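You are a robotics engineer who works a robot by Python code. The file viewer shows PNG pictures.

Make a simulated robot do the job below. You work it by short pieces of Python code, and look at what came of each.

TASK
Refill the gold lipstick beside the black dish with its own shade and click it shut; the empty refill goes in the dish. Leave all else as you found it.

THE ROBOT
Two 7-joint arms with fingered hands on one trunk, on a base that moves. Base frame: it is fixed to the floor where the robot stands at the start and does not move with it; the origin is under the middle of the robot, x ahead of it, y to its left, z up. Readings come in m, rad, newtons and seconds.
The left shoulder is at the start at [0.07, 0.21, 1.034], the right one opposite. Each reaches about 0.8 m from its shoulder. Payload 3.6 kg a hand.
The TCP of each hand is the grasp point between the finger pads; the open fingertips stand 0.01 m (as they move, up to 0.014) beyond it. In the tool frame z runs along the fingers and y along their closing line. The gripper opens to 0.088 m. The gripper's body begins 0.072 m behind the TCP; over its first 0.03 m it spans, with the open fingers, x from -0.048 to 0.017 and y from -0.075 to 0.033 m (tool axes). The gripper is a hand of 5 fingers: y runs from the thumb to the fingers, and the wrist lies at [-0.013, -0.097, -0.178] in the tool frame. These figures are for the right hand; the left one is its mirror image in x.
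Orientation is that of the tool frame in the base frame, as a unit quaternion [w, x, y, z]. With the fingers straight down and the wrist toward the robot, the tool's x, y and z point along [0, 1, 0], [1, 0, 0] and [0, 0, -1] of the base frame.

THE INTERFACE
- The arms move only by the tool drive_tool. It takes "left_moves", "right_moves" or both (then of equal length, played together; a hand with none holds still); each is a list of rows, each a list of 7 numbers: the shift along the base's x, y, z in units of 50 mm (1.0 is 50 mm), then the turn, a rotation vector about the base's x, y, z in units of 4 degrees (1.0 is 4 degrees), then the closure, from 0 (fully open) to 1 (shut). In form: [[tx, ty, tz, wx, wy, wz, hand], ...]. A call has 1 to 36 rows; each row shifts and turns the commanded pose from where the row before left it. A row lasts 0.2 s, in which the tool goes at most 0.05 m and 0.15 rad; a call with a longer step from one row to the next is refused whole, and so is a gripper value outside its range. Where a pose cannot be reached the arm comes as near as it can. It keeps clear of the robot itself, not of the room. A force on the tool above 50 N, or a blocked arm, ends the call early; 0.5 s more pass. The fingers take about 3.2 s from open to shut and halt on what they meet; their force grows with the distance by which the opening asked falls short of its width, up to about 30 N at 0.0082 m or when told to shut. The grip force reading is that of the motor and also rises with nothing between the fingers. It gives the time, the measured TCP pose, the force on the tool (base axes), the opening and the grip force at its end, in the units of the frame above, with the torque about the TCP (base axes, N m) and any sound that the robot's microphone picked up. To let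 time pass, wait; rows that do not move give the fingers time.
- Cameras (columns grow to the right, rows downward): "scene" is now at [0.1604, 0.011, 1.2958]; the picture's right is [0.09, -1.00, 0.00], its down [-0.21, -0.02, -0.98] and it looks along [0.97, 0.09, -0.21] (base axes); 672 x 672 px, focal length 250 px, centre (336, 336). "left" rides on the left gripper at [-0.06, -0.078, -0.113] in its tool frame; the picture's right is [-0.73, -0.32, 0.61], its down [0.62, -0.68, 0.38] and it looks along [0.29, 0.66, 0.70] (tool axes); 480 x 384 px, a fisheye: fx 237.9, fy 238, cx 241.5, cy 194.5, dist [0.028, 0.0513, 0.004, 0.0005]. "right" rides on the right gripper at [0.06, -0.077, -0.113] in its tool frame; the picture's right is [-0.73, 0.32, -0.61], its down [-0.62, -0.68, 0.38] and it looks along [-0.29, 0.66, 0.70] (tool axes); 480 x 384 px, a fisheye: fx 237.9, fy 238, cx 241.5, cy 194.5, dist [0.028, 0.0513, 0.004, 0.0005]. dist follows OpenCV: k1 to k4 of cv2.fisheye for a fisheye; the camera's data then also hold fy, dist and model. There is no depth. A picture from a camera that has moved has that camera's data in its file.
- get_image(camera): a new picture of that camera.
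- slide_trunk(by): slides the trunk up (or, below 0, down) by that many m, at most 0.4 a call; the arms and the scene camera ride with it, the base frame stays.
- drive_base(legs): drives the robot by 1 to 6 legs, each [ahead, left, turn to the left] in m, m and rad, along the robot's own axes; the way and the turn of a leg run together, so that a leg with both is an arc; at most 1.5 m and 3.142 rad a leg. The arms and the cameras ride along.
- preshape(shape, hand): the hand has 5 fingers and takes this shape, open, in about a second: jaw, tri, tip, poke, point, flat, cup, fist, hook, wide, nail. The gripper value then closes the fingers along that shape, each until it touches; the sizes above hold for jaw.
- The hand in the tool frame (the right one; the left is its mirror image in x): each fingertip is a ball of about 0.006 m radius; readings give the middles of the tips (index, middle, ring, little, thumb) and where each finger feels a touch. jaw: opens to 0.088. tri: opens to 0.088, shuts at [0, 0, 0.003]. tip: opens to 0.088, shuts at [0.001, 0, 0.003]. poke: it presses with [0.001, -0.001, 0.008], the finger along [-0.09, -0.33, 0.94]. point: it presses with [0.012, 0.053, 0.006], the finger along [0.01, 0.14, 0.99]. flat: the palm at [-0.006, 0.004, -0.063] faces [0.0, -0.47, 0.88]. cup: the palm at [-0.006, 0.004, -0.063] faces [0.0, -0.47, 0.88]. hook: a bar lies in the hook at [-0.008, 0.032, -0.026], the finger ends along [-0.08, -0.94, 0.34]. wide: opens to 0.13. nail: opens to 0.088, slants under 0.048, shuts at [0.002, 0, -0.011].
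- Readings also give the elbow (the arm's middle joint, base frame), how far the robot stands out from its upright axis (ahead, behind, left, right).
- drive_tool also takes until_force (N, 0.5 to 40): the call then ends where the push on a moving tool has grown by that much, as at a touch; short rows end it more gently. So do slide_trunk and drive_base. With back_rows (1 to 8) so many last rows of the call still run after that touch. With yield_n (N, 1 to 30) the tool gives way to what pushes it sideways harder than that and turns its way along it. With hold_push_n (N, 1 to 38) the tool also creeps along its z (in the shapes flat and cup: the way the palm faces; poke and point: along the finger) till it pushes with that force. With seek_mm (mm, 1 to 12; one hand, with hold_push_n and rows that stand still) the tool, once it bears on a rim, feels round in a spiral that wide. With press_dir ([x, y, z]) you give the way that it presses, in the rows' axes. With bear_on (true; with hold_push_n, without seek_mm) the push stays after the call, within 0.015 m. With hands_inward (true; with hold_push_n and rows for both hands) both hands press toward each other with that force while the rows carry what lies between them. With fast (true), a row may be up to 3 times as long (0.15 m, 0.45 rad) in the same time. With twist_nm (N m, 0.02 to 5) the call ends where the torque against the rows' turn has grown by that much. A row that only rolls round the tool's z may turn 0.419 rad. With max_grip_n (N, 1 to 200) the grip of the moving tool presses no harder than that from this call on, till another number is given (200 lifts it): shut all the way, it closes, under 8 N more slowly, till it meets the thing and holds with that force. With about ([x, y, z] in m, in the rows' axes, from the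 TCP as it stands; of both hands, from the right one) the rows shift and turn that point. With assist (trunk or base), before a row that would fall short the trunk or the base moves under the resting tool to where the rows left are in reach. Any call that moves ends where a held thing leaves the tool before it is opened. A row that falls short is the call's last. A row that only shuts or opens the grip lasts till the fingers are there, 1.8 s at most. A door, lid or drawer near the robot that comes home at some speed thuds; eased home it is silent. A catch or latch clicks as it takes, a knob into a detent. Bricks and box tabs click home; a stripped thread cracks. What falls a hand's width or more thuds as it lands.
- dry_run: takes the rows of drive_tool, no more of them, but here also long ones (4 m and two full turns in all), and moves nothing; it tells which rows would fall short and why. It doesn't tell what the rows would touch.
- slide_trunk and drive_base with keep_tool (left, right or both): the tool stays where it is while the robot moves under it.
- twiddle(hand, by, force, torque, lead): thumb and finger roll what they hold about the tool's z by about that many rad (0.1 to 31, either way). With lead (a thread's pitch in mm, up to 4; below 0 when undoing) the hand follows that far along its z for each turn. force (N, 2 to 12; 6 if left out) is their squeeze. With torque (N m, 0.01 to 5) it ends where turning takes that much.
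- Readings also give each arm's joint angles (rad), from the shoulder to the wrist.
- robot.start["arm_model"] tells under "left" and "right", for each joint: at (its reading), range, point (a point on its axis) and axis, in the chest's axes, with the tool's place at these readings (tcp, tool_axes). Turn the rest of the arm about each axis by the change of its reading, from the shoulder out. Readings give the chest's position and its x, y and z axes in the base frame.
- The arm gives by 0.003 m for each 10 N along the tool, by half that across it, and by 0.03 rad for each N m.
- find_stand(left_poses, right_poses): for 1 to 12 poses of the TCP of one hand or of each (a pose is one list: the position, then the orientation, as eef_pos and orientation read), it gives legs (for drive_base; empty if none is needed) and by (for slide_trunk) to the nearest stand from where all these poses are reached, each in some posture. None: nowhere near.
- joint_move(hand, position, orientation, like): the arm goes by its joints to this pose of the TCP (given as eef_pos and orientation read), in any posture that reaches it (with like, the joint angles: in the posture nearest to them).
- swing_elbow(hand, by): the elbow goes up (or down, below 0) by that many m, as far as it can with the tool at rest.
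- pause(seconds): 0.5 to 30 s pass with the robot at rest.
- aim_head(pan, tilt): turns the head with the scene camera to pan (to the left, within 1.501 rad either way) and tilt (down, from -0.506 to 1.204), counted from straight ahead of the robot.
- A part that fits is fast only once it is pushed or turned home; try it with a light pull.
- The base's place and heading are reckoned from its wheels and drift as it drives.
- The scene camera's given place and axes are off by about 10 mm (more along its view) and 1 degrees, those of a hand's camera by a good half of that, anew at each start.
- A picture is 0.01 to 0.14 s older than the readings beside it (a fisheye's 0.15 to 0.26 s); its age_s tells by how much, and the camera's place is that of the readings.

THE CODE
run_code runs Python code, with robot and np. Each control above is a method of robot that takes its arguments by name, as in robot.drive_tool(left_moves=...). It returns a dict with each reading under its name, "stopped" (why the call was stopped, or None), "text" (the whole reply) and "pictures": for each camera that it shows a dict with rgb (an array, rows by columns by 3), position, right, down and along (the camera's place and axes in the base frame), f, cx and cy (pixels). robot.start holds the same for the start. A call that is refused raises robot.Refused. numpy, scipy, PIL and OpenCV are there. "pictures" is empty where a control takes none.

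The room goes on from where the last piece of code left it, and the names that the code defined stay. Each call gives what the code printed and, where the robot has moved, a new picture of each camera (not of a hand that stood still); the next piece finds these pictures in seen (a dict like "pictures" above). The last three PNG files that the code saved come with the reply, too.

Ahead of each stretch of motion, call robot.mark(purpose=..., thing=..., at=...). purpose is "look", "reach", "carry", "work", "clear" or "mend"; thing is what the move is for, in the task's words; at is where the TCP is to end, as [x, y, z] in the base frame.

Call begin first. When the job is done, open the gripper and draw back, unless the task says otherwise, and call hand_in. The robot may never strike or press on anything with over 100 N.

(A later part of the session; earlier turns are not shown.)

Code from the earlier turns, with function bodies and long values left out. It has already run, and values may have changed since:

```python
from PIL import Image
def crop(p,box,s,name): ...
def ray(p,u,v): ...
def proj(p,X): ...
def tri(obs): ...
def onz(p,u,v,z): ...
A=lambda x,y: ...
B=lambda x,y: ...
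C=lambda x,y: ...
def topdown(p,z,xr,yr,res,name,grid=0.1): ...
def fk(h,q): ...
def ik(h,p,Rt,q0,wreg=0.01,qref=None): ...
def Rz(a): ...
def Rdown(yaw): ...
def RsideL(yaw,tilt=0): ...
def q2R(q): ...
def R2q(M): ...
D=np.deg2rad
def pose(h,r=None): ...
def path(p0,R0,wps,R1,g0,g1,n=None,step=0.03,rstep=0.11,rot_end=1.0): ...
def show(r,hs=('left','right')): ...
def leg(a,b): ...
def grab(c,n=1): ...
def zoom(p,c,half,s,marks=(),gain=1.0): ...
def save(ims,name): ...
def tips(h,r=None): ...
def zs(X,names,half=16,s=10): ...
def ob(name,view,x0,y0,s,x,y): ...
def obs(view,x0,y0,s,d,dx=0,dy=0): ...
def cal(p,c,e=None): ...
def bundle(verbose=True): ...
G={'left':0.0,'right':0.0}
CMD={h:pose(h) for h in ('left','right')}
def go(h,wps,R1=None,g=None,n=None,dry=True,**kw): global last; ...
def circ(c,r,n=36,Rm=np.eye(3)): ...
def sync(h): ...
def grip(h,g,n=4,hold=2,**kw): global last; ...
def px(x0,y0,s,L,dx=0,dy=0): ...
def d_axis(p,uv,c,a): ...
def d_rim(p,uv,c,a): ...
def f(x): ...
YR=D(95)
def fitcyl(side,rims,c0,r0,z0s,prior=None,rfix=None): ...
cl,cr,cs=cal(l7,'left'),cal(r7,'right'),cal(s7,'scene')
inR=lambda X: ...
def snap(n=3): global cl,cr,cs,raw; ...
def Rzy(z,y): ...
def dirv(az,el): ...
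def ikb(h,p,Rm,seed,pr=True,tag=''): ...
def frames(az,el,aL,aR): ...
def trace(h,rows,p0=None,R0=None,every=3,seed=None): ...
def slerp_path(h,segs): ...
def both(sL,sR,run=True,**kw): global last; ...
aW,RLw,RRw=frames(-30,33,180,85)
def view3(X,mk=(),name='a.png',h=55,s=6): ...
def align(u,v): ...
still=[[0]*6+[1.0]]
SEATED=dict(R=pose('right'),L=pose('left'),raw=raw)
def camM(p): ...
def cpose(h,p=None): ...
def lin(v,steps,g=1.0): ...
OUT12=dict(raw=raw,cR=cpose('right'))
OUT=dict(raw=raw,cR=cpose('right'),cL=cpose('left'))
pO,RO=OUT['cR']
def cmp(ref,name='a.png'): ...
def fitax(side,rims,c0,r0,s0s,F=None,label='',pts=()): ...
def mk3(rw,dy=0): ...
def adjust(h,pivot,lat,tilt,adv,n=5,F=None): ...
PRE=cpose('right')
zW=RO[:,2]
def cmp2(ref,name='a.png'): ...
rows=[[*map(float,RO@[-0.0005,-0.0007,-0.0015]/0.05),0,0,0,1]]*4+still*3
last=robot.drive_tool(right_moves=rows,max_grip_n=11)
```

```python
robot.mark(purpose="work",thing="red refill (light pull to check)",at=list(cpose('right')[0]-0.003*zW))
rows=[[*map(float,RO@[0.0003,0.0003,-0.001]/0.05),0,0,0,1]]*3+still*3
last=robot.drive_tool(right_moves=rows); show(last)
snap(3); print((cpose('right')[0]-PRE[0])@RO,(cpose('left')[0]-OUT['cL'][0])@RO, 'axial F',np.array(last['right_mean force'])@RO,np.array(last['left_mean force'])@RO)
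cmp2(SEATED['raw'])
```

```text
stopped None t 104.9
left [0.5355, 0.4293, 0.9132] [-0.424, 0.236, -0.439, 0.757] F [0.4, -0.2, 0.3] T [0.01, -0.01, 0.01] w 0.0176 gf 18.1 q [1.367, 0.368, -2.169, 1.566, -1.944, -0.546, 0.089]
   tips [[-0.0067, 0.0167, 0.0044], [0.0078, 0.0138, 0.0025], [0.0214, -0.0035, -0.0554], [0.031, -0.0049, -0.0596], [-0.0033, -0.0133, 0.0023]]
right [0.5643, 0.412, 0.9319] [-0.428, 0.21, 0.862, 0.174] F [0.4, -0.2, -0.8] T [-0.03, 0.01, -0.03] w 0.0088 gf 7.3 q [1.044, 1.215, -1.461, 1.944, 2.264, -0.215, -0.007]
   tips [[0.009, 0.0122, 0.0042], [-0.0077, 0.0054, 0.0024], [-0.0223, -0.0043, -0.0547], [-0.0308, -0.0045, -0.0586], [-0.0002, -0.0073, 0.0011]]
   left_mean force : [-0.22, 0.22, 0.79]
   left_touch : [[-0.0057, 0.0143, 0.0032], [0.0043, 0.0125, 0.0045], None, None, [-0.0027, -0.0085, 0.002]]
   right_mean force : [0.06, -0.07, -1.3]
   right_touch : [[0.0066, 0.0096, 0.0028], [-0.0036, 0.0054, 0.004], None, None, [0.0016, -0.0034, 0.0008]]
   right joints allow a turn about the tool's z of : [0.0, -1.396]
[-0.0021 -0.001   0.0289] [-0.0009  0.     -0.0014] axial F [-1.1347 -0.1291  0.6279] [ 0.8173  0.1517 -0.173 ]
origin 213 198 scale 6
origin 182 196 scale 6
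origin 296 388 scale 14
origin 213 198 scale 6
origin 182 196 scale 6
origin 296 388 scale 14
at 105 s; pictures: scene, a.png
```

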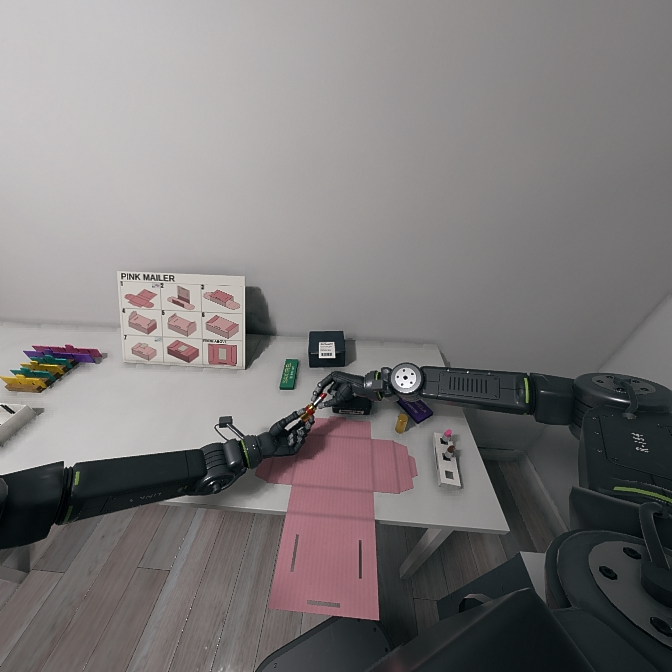

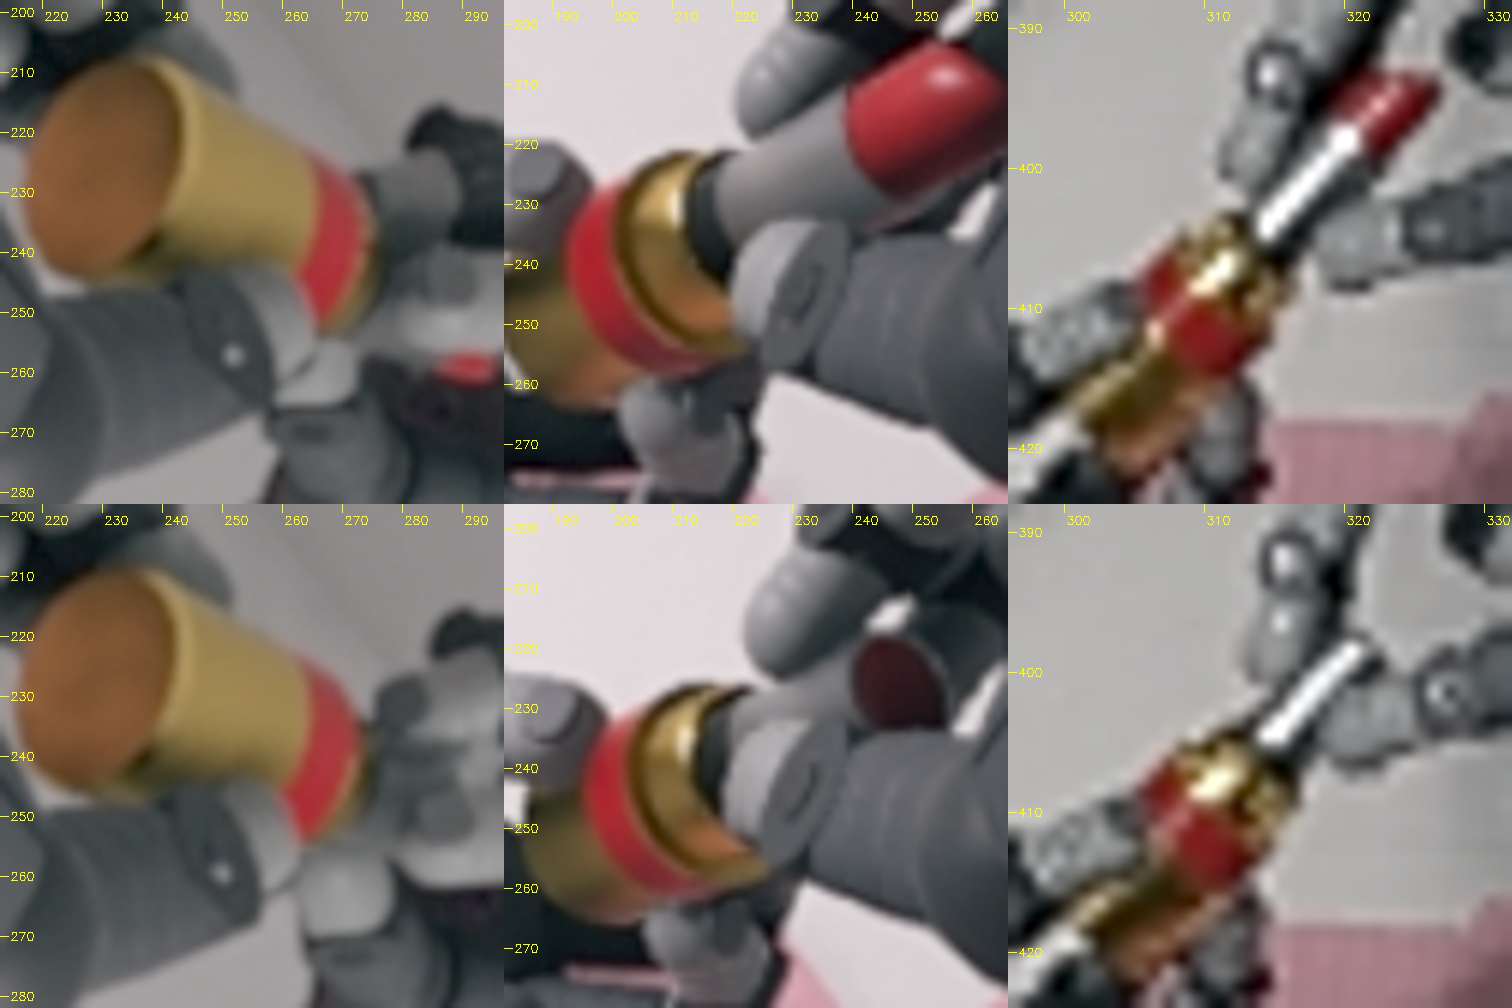

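```python
T1=dict(raw=raw)
robot.mark(purpose="work",thing="red refill (light pull to check)",at=list(cpose('right')[0]-0.0025*zW))
rows=[[*map(float,RO@[-0.0002,0.0,-0.00125]/0.05),0,0,0,1]]*2+still*3
last=robot.drive_tool(right_moves=rows); show(last)
snap(3); print((cpose('right')[0]-PRE[0])@RO,(cpose('left')[0]-OUT['cL'][0])@RO, 'axial F',np.array(last['right_mean force'])@RO,np.array(last['left_mean force'])@RO)
cmp2(T1['raw'])
```

```text
stopped None t 106.0
left [0.5355, 0.4293, 0.9131] [-0.424, 0.236, -0.439, 0.757] F [-0.4, 0.0, 0.6] T [-0.01, -0.01, -0.05] w 0.0181 gf 17.6 q [1.367, 0.368, -2.169, 1.566, -1.944, -0.546, 0.091]
   tips [[-0.0066, 0.0162, 0.0027], [0.0078, 0.0138, 0.0025], [0.0214, -0.0035, -0.0554], [0.031, -0.0049, -0.0596], [-0.0027, -0.0126, 0.0022]]
right [0.5658, 0.4098, 0.933] [-0.428, 0.21, 0.862, 0.173] F [0.1, 0.3, -0.7] T [0.01, 0.01, -0.02] w 0.0077 gf 7.8 q [1.038, 1.222, -1.45, 1.944, 2.271, -0.222, -0.012]
   tips [[0.009, 0.0122, 0.0042], [-0.0077, 0.0054, 0.0024], [-0.0223, -0.0043, -0.0547], [-0.0308, -0.0045, -0.0586], [-0.0002, -0.0073, 0.0011]]
   left_mean force : [-0.37, -0.1, -0.04]
   left_touch : [[-0.005, 0.0137, 0.0034], [0.0047, 0.0123, 0.0044], None, None, [-0.0022, -0.0091, 0.0026]]
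   right_mean force : [0.21, -0.15, -1.0]
   right_touch : [[0.007, 0.0084, 0.0041], [-0.0041, 0.0048, 0.0043], None, None, [0.0014, -0.0032, 0.0018]]
   right joints allow a turn about the tool's z of : [0.0, -1.396]
[-0.0013 -0.0017  0.0251] [-0.001   0.     -0.0013] axial F [-0.9748 -0.1096  0.323 ] [ 0.1352 -0.2609  0.2493]
origin 213 198 scale 6
origin 182 196 scale 6
origin 296 388 scale 14
origin 213 198 scale 6
origin 182 196 scale 6
origin 296 388 scale 14
at 106 s; pictures: scene, a.png
```

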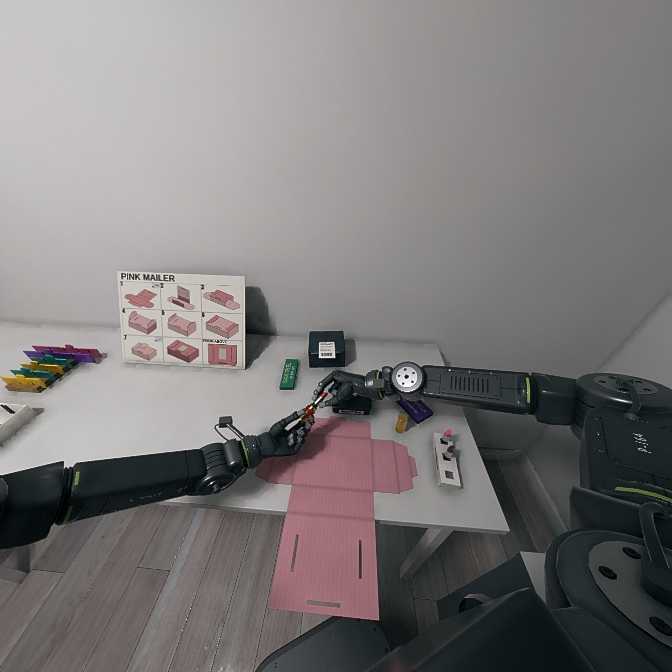

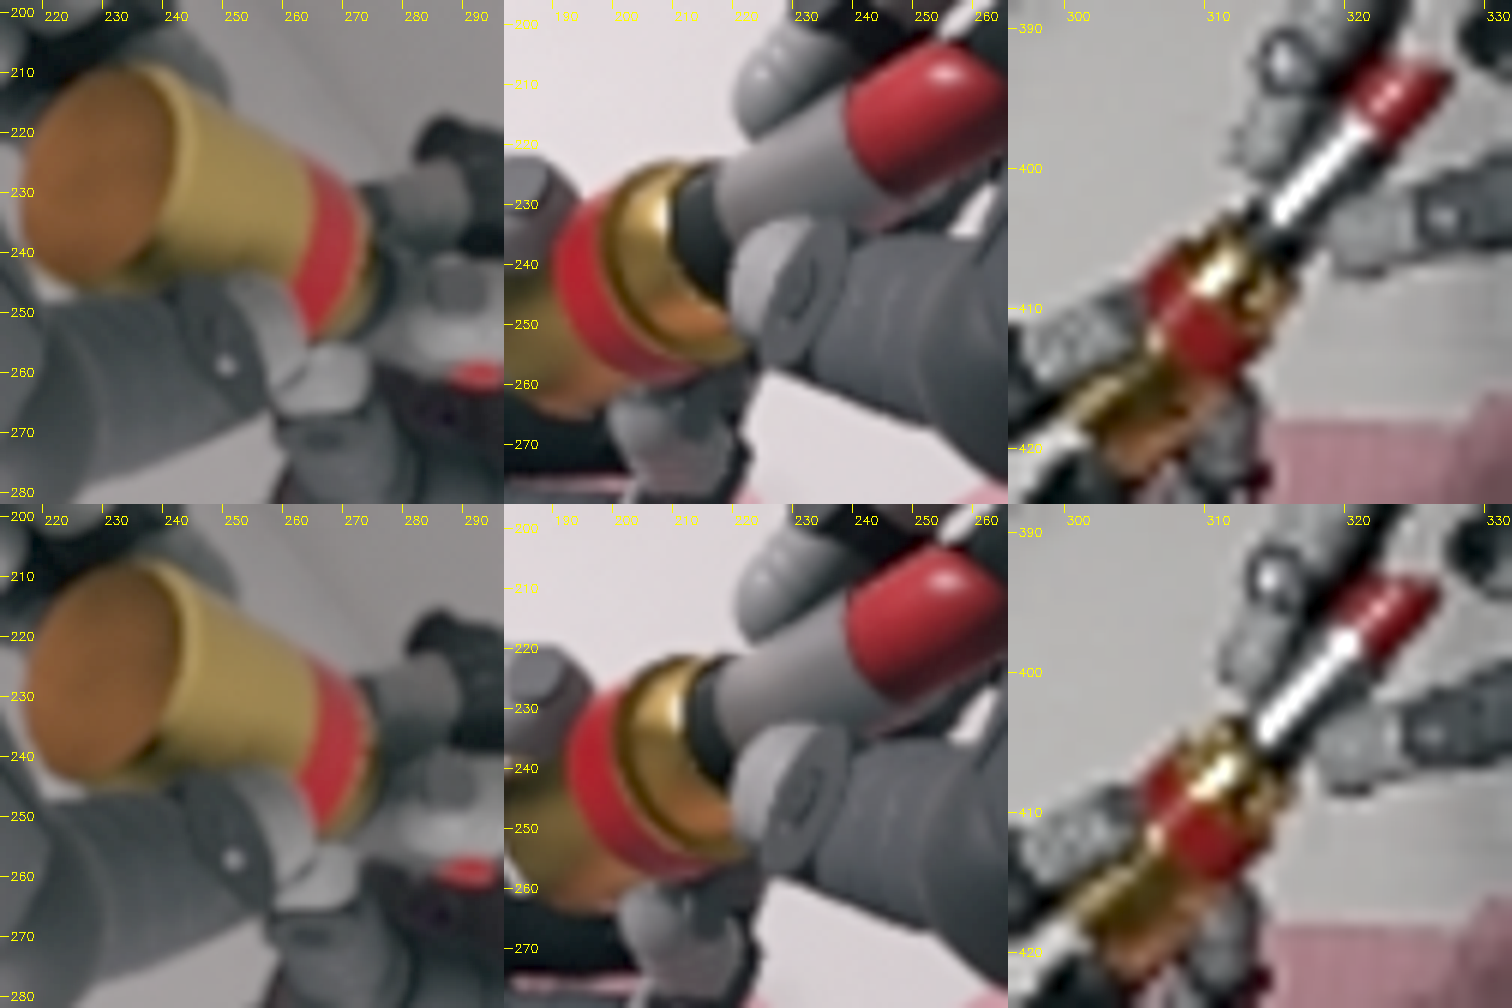

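```python
robot.mark(purpose="mend",thing="red refill, slid back into the case",at=list(cpose('right')[0]+0.004*zW))
rows=lin(zW,[0.002,0.0025])+[[0]*6+[g] for g in (0.86,0.78,0.68,0.58,0.53)]
last=robot.drive_tool(left_moves=still*len(rows),right_moves=rows,max_grip_n=11); G['right']=0.53; show(last)
snap(3)
pS,RS=SEATED['cR']; A0=pS+RS@[-0.002,0.003,0.0028]+0.0535*zW   # bottom centre by the arm's own reckoning
mk=[circ(A0-s*zW,r_,18,RO) for s,r_ in ((0,0.0113),(0.029,0.0113),(0.0615,0.0066))]
X=A0-0.04*zW
save([zoom(cl,proj(cl,X),42,6,mk,1.6),zoom(cr,proj(cr,X),42,6,mk,1.4),zoom(cs,proj(cs,X),21,12,mk,1.3)],'a.png')
print((A0-cpose('right')[0])@cpose('right')[1])
```

```text
stopped None t 109.1
left [0.5355, 0.4293, 0.913] [-0.424, 0.236, -0.439, 0.757] F [0.5, -0.1, -0.6] T [0.0, 0.0, -0.04] w 0.019 gf 11.1 q [1.367, 0.367, -2.169, 1.566, -1.944, -0.546, 0.091]
   tips [[-0.0087, 0.0166, 0.0042], [0.0083, 0.0134, 0.0023], [0.0214, -0.0035, -0.0554], [0.031, -0.0049, -0.0596], [-0.0026, -0.0146, 0.0015]]
right [0.5618, 0.413, 0.9292] [-0.428, 0.21, 0.862, 0.173] F [-0.1, 0.3, 0.6] T [0.0, 0.05, -0.01] w 0.0402 gf 0.1 q [1.042, 1.213, -1.464, 1.948, 2.257, -0.208, -0.002]
   tips [[0.0068, 0.0251, 0.0027], [-0.0076, 0.0254, 0.0035], [-0.0204, -0.0058, -0.0467], [-0.0306, -0.0067, -0.0512], [-0.0008, -0.0265, 0.0018]]
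   left_mean force : [-0.07, 0.06, -0.53]
   left_touch : [[-0.0061, 0.0124, 0.0032], [0.005, 0.0109, 0.0027], None, None, [-0.0023, -0.0108, 0.0013]]
   right_mean force : [0.07, -0.13, -0.15]
   left joints allow a turn about the tool's z of : [0.175, -1.047]
   right joints allow a turn about the tool's z of : [0.0, -1.396]
origin 221 203 scale 6
origin 182 191 scale 6
origin 293 385 scale 12
[ 0.0044 -0.0003  0.0503]
at 109 s; pictures: scene, right, a.png
```

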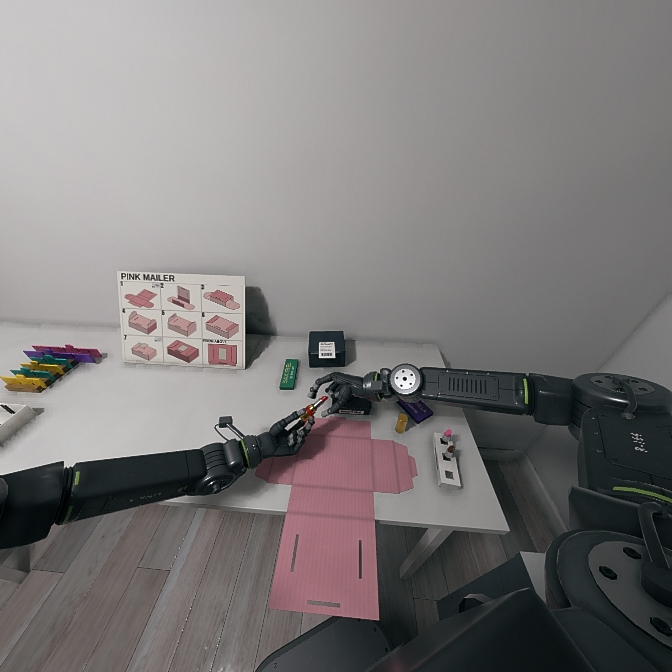

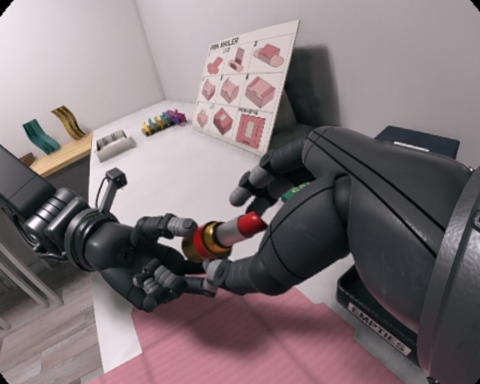

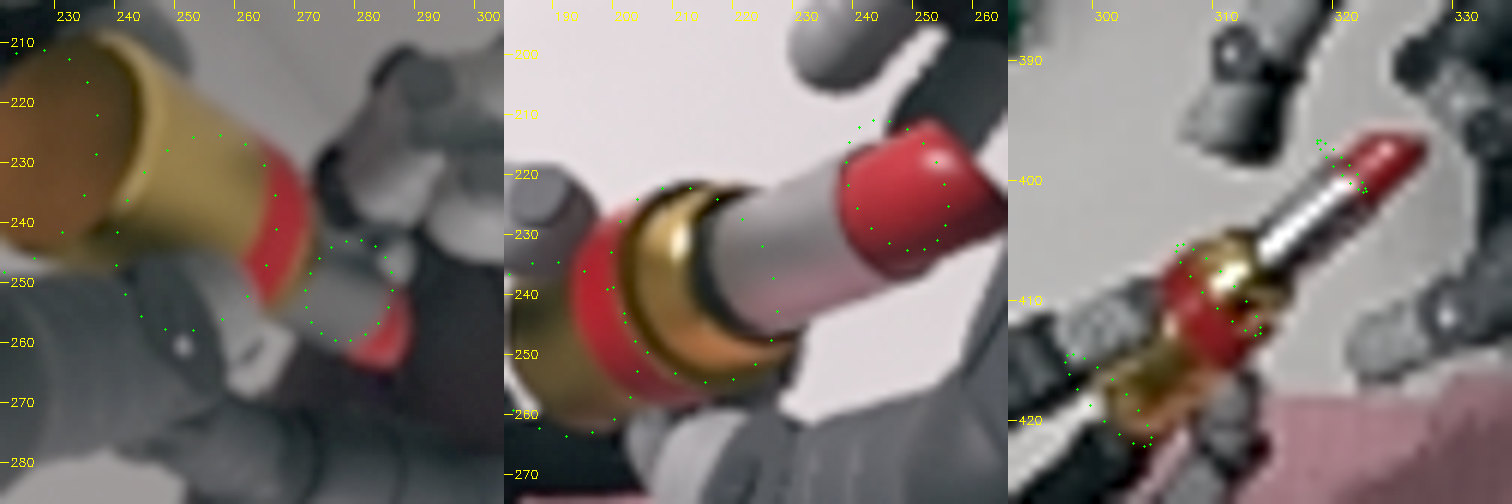

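```python
def tilted(F,t):
    z1=F@np.array([D(t[0]),D(t[1]),1.]); return align(F[:,2],z1/np.linalg.norm(z1))@F
R1=tilted(RO,(1.2,3.7)); Cc=A0-0.0275*zW+RO@[-0.0005,-0.0004,0]
t1=Cc-R1@[0,0.0025,0.0028]
CMD['right']=cpose('right')
robot.mark(purpose="mend",thing="gold lipstick's case, to stand it for pressing",at=list(t1))
go('right',[t1],R1,0.57,n=6,until_force=3)
snap(3)
mk=[tips('right')[[0,1,4]],tips('left')[[0,1,4]]]
X=A0-0.04*zW
save([zoom(cl,proj(cl,X),42,6,mk,1.6),zoom(cr,proj(cr,X),42,6,mk,1.4),zoom(cs,proj(cs,X),21,12,mk,1.3)],'a.png')
print((Cc-cpose('right')[0])@cpose('right')[1])
```

```text
stopped None t 110.8
right [0.5477, 0.4221, 0.9205] [-0.462, 0.206, 0.845, 0.174] F [-0.3, 0.2, 0.2] T [0.03, 0.01, -0.04] w 0.0387 gf 0.1 q [0.904, 1.159, -1.347, 1.92, 2.349, -0.216, -0.094]
   tips [[0.0074, 0.0255, 0.0033], [-0.0076, 0.0252, 0.0029], [-0.0204, -0.0058, -0.0467], [-0.0306, -0.0067, -0.0512], [-0.0005, -0.0266, 0.0023]]
   left_touch : [[-0.0052, 0.0131, 0.0018], [0.0054, 0.011, 0.0029], None, None, [-0.0021, -0.0103, 0.0011]]
   right joints allow a turn about the tool's z of : [0.0, -1.396]
   err [0.0013 0.0008 0.0009] [-0.0007  0.005  -0.005 ]
origin 221 203 scale 6
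origin 207 184 scale 6
origin 293 385 scale 12
[-0.0014  0.0017  0.0021]
at 111 s; pictures: scene, right, a.png
```

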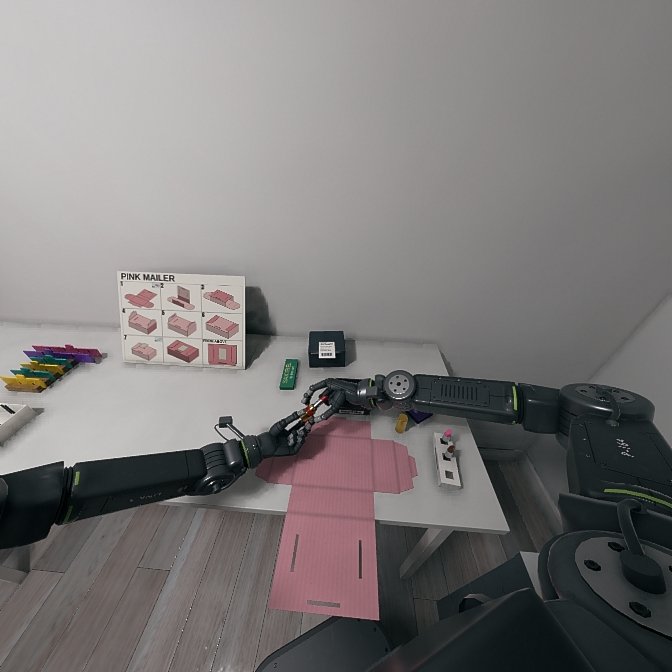

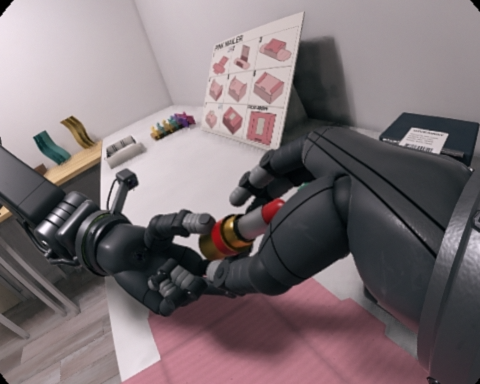

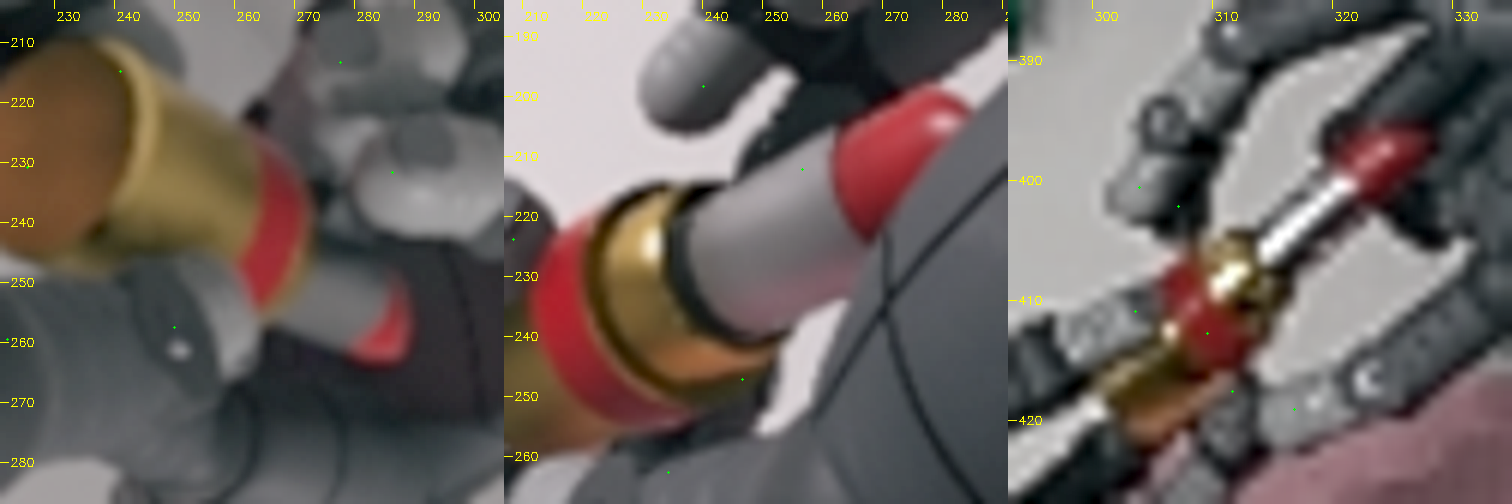

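```python
robot.mark(purpose="mend",thing="gold lipstick's case, to stand it for pressing",at=list(t1+0.002*zW))
dv=R1@[-0.0005,-0.0002,0.00125]/0.05
last=robot.drive_tool(right_moves=[[*map(float,dv),0,0,0,g] for g in (0.61,0.66)]+[[0]*6+[g] for g in (0.71,0.75,0.8,0.9,1,1)],max_grip_n=12); G['right']=1.0; show(last)
snap(3)
mk=[tips('right')[[0,1,4]],tips('left')[[0,1,4]]]
save([zoom(cl,proj(cl,X),42,6,mk,1.6),zoom(cr,(238,230),42,6,mk,1.4),zoom(cs,proj(cs,X),21,12,mk,1.3)],'a.png')
```

```text
stopped None t 113.3
left [0.5355, 0.4292, 0.9129] [-0.424, 0.236, -0.439, 0.757] F [0.5, -0.1, -0.7] T [0.02, -0.01, 0.01] w 0.0192 gf 10.3 q [1.367, 0.367, -2.169, 1.566, -1.944, -0.546, 0.089]
   tips [[-0.0068, 0.0162, 0.0032], [0.0083, 0.0134, 0.0023], [0.0214, -0.0035, -0.0554], [0.031, -0.0049, -0.0596], [-0.0011, -0.0143, 0.0022]]
right [0.545, 0.4232, 0.9173] [-0.461, 0.207, 0.845, 0.174] F [-0.5, 0.0, -0.1] T [0.0, 0.02, 0.02] w 0.0199 gf 9.4 q [0.895, 1.155, -1.346, 1.92, 2.347, -0.211, -0.099]
   tips [[0.0073, 0.0158, 0.0033], [-0.0075, 0.0154, 0.0023], [-0.0218, -0.0053, -0.0526], [-0.0303, -0.0066, -0.0567], [-0.0001, -0.014, 0.0018]]
   left_mean force : [0.32, -0.1, -0.65]
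   left_touch : [[-0.0042, 0.0133, 0.0021], [0.006, 0.0109, 0.0034], None, None, [-0.0015, -0.0102, 0.0019]]
   right_mean force : [-0.02, 0.05, 0.08]
   right_touch : [[0.0058, 0.0111, 0.0026], [-0.0051, 0.0117, 0.0032], None, None, [0.0002, -0.0102, 0.0022]]
   right joints allow a turn about the tool's z of : [0.0, -1.396]
origin 221 203 scale 6
origin 196 188 scale 6
origin 293 385 scale 12
at 113 s; pictures: scene, right, a.png
```

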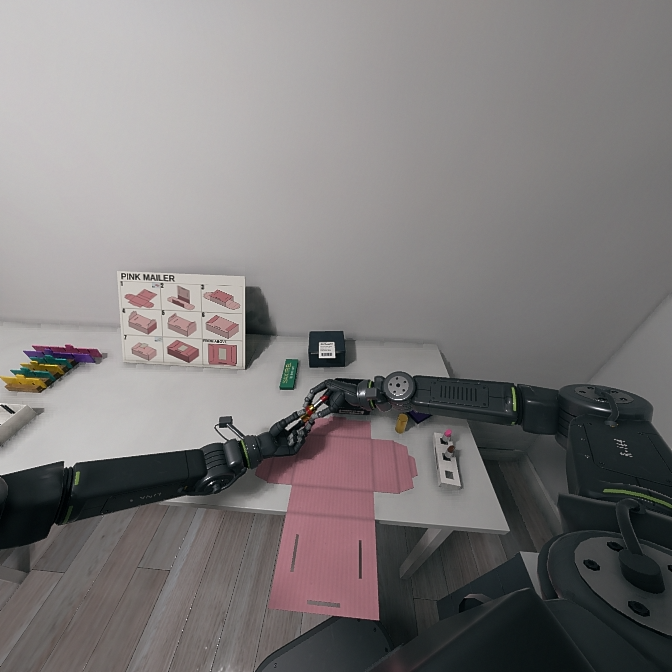

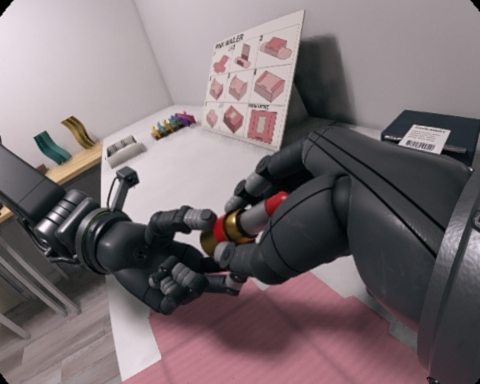

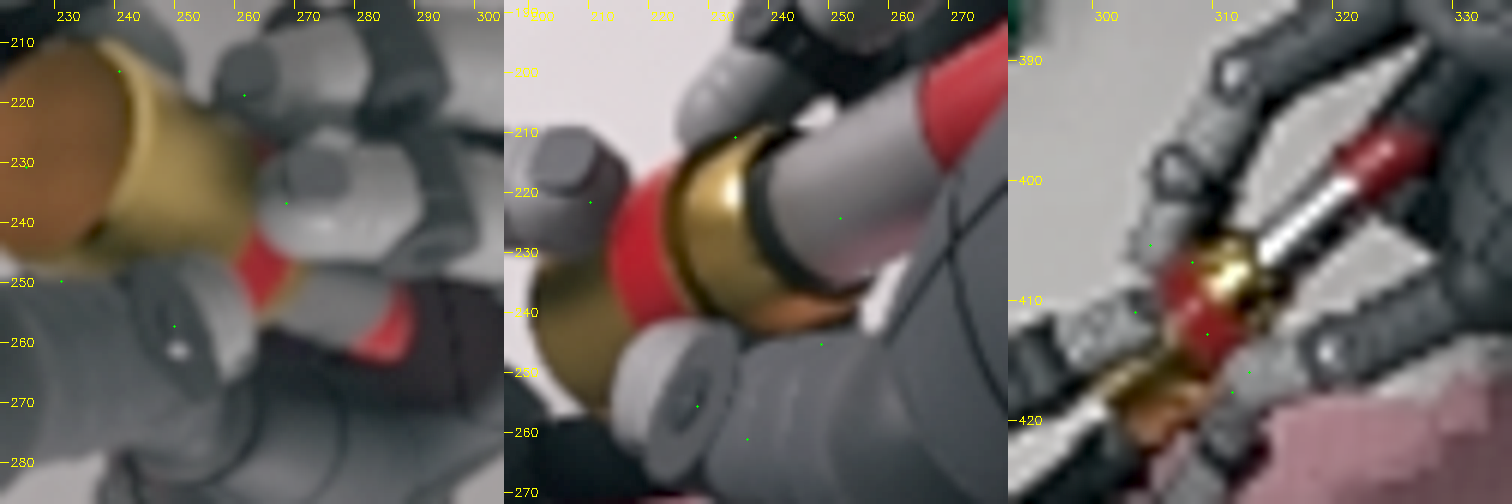

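```python
SPOT=np.array([0.585,0.515,0.8005])
CMD['right']=cpose('right'); CMD['left']=cpose('left'); pl=CMD['left'][0]; pr=CMD['right'][0]
RV=tilted(Rdown(YR),(0,2.5)); tS=SPOT-RV@[0,0.0012,0.028]
sL=[([pl],None,0.6,3),([pl-0.015*aW],None,0.55,4),([pl+[-0.045,0.04,-0.008],pl+[-0.058,0.075,-0.005]],None,0.55,16)]
sR=[([pr],None,1,3),([pr+0.018*aW],None,1,4),([[0.58,0.45,0.92],tS+[0,-0.005,0.05],tS+[0,0,0.012]],RV,1,16)]
rl,rr=both(sL,sR,run=False); trace('right',rr,every=4)
rl[0][6]=0.76; rl[1][6]=0.68
if robot.dry_run(left_moves=rl,right_moves=rr)['text'].startswith('every row'):
    robot.mark(purpose="carry",thing="gold lipstick's case, to the table for pressing",at=list(tS))
    last=robot.drive_tool(left_moves=rl,right_moves=rr); G['left']=0.55; show(last)
snap(4)
X=SPOT+[0,0,0.045]
mk=[np.array([SPOT+[0,0,z] for z in np.arange(0,0.1,0.01)])]
save([zoom(cl,proj(cl,X),50,10,mk,1.5)],'a.png'); save([zoom(cr,(238,230),45,8,mk,1.3),zoom(cs,proj(cs,X),20,18,mk,1.3)],'b.png')
```

```text
NOT RUN every row is in reach
left fingertips at the last pose, as now bent (base frame): [[0.489, 0.505, 0.896], [0.48, 0.493, 0.897], [0.424, 0.513, 0.883], [0.415, 0.507, 0.882], [0.472, 0.508, 0.921]]
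right fingertips at the last pose, as now bent (base frame): [[0.579, 0.527, 0.838], [0.594, 0.527, 0.838], [0.609, 0.505, 0.893], [0.618, 0.506, 0.897], [0.588, 0.498, 0.837]]
4 [0.546 0.422 0.92 ] wrist [0.63 0.25 0.99] cam [0.558 0.312 1.021] [ 0.91  1.15 -1.35  1.91  2.34 -0.22 -0.09]
8 [0.561 0.42  0.928] wrist [0.645 0.251 1.003] cam [0.57  0.311 1.03 ] [ 0.95  1.16 -1.36  1.88  2.32 -0.27 -0.08]
12 [0.58  0.449 0.92 ] wrist [0.661 0.296 1.025] cam [0.576 0.348 1.03 ] [ 1.16  1.05 -1.49  1.75  2.04 -0.39  0.04]
16 [0.584 0.493 0.897] wrist [0.649 0.361 1.037] cam [0.561 0.4   1.012] [ 1.31  0.85 -1.62  1.61  1.73 -0.48  0.11]
20 [0.585 0.511 0.863] wrist [0.624 0.399 1.028] cam [0.542 0.422 0.976] [ 1.38  0.72 -1.73  1.55  1.46 -0.54  0.15]
23 [0.585 0.513 0.84 ] wrist [0.607 0.409 1.014] cam [0.533 0.425 0.95 ] [ 1.38  0.67 -1.79  1.53  1.3  -0.55  0.19]
stopped None t 119.3
left [0.4755, 0.505, 0.908] [-0.423, 0.236, -0.438, 0.757] F [-0.5, 0.5, 0.0] T [0.0, -0.02, -0.01] w 0.0382 gf 0.1 q [1.398, 0.562, -2.232, 1.559, -2.229, -0.679, 0.325]
   tips [[-0.0063, 0.0253, 0.0032], [0.0075, 0.0259, 0.0037], [0.0219, -0.0056, -0.0461], [0.0314, -0.0068, -0.0519], [0.0002, -0.0259, 0.0026]]
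right [0.5872, 0.5133, 0.8408] [0.0, -0.044, 0.999, 0.023] F [0.1, 0.0, 0.0] T [0.0, -0.02, 0.0] w 0.0194 gf 8.4 q [1.452, 0.665, -1.89, 1.548, 1.325, -0.492, 0.218]
   tips [[0.0083, 0.0154, 0.0037], [-0.0075, 0.0154, 0.0023], [-0.0205, -0.004, -0.0545], [-0.0308, -0.0047, -0.0592], [0.001, -0.0144, 0.0024]]
   right_touch : [[0.0058, 0.0118, 0.0027], [-0.0052, 0.0123, 0.0029], None, None, [-0.0002, -0.0102, 0.0022]]
   left joints allow a turn about the tool's z of : [2.269, -0.873]
   right joints allow a turn about the tool's z of : [0.0, 0.0]
origin 231 77 scale 10
origin 193 185 scale 8
origin 271 383 scale 18
at 119 s; pictures: scene, right, left, a.png, b.png
```

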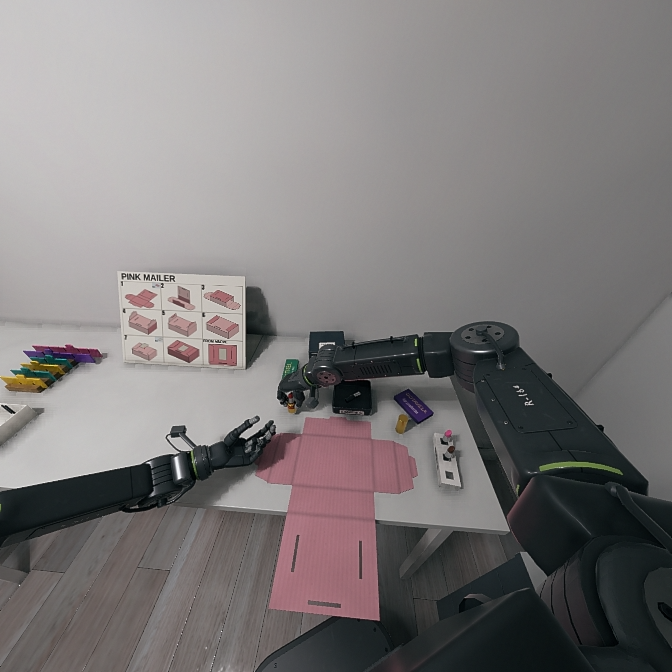

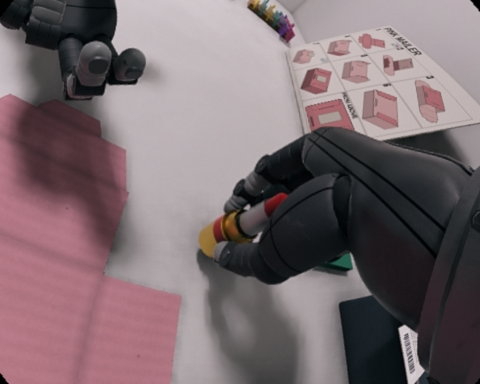

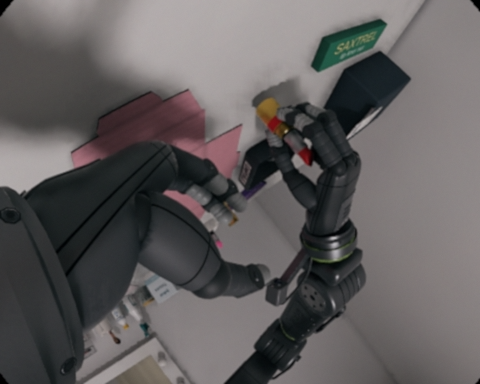

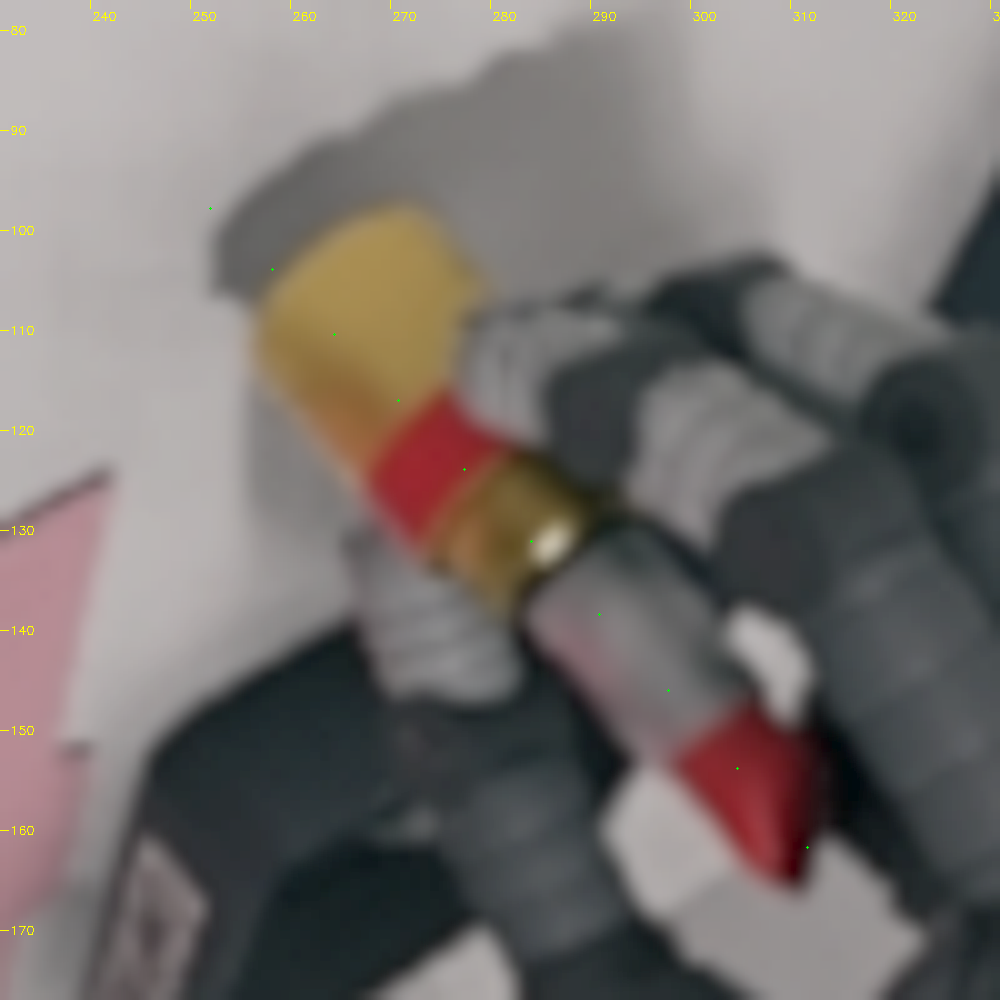

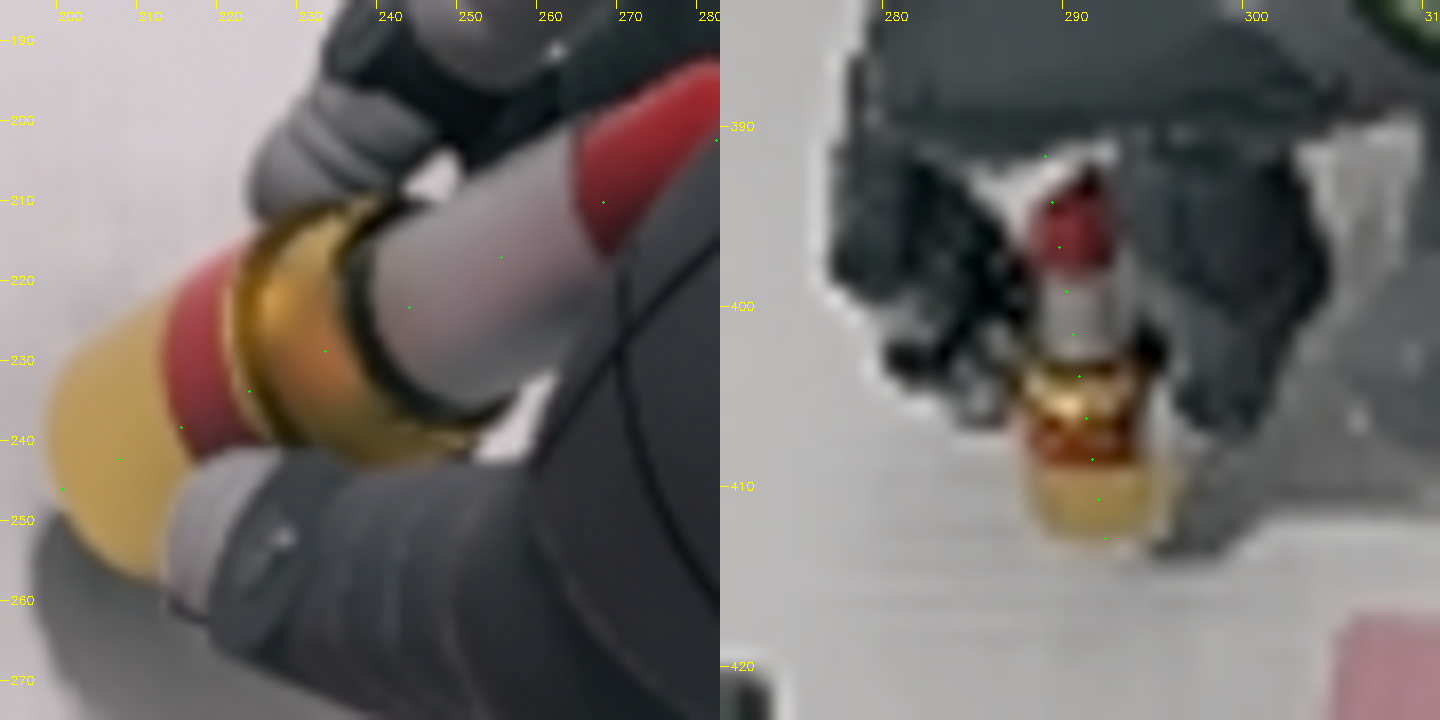

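```python
CMD['right']=cpose('right'); p0,R0=CMD['right']; RV=Rdown(YR)
rows=path(p0,R0,[p0+[0,0,-0.009]],RV,1,1,n=3)+lin([0,0,-1],[0.0015]*7)
robot.mark(purpose="carry",thing="gold lipstick's case, to the table for pressing",at=list(p0+[0,0,-0.013]))
last=robot.drive_tool(right_moves=rows,until_force=2.5); show(last,('right',))
if last['stopped'] and 'force' in last['stopped'] and last['right_eef_pos'][2]<0.831:
    robot.mark(purpose="clear",thing="gold lipstick's case",at=list(last['right_eef_pos']))
    last=robot.drive_tool(right_moves=[[0]*6+[g] for g in (0.78,0.74,0.69,0.63,0.6)]); G['right']=0.6; show(last,('right',))
snap(4); print(cpose('right')[0])
X=SPOT+[0,0,0.04]
save([zoom(cl,proj(cl,X),50,10,mk,1.5)],'a.png'); save([zoom(cr,(238,230),45,8,mk,1.3),zoom(cs,proj(cs,X),20,18,mk,1.3)],'b.png')
```

```text
stopped stopped in row 9 (right hand): the force on the tool changed by as much as was asked; the commanded pose now lies on the row's line, as far along as the tool got t 121.5
right [0.5865, 0.514, 0.8259] [0.0, -0.044, 0.999, -0.004] F [-0.7, 0.4, 0.5] T [0.01, 0.01, -0.03] w 0.0198 gf 8.8 q [1.436, 0.628, -1.895, 1.496, 1.367, -0.525, 0.178]
   tips [[0.0086, 0.0149, 0.002], [-0.0075, 0.0154, 0.0023], [-0.0205, -0.004, -0.0545], [-0.0308, -0.0047, -0.0592], [0.0004, -0.0143, 0.0021]]
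   right_touch : [[0.0058, 0.0123, 0.0032], [-0.0055, 0.0122, 0.0029], None, None, [-0.0001, -0.0103, 0.0018]]
   right joints allow a turn about the tool's z of : [0.0, 0.0]
   stopped in row 9 (right hand) : the force on the tool changed by as much as was asked; the commanded pose now lies on the row's line, as far along as the tool got
stopped None t 123.7
right [0.5865, 0.514, 0.8259] [0.0, -0.044, 0.999, -0.004] F [0.6, 0.5, -0.8] T [0.01, -0.02, -0.01] w 0.0361 gf 0.1 q [1.436, 0.628, -1.895, 1.496, 1.367, -0.525, 0.178]
   tips [[0.0073, 0.0239, 0.0036], [-0.0078, 0.0234, 0.0029], [-0.0207, -0.0065, -0.047], [-0.0307, -0.0075, -0.0513], [0.0001, -0.0239, 0.0018]]
   left_mean force : [0.01, -0.15, -0.01]
   right_mean force : [0.07, 0.02, 0.01]
   right joints allow a turn about the tool's z of : [0.0, 0.0]
[0.5882 0.5133 0.8274]
origin 227 74 scale 10
origin 193 185 scale 8
origin 271 384 scale 18
at 124 s; pictures: scene, right, a.png, b.png
```

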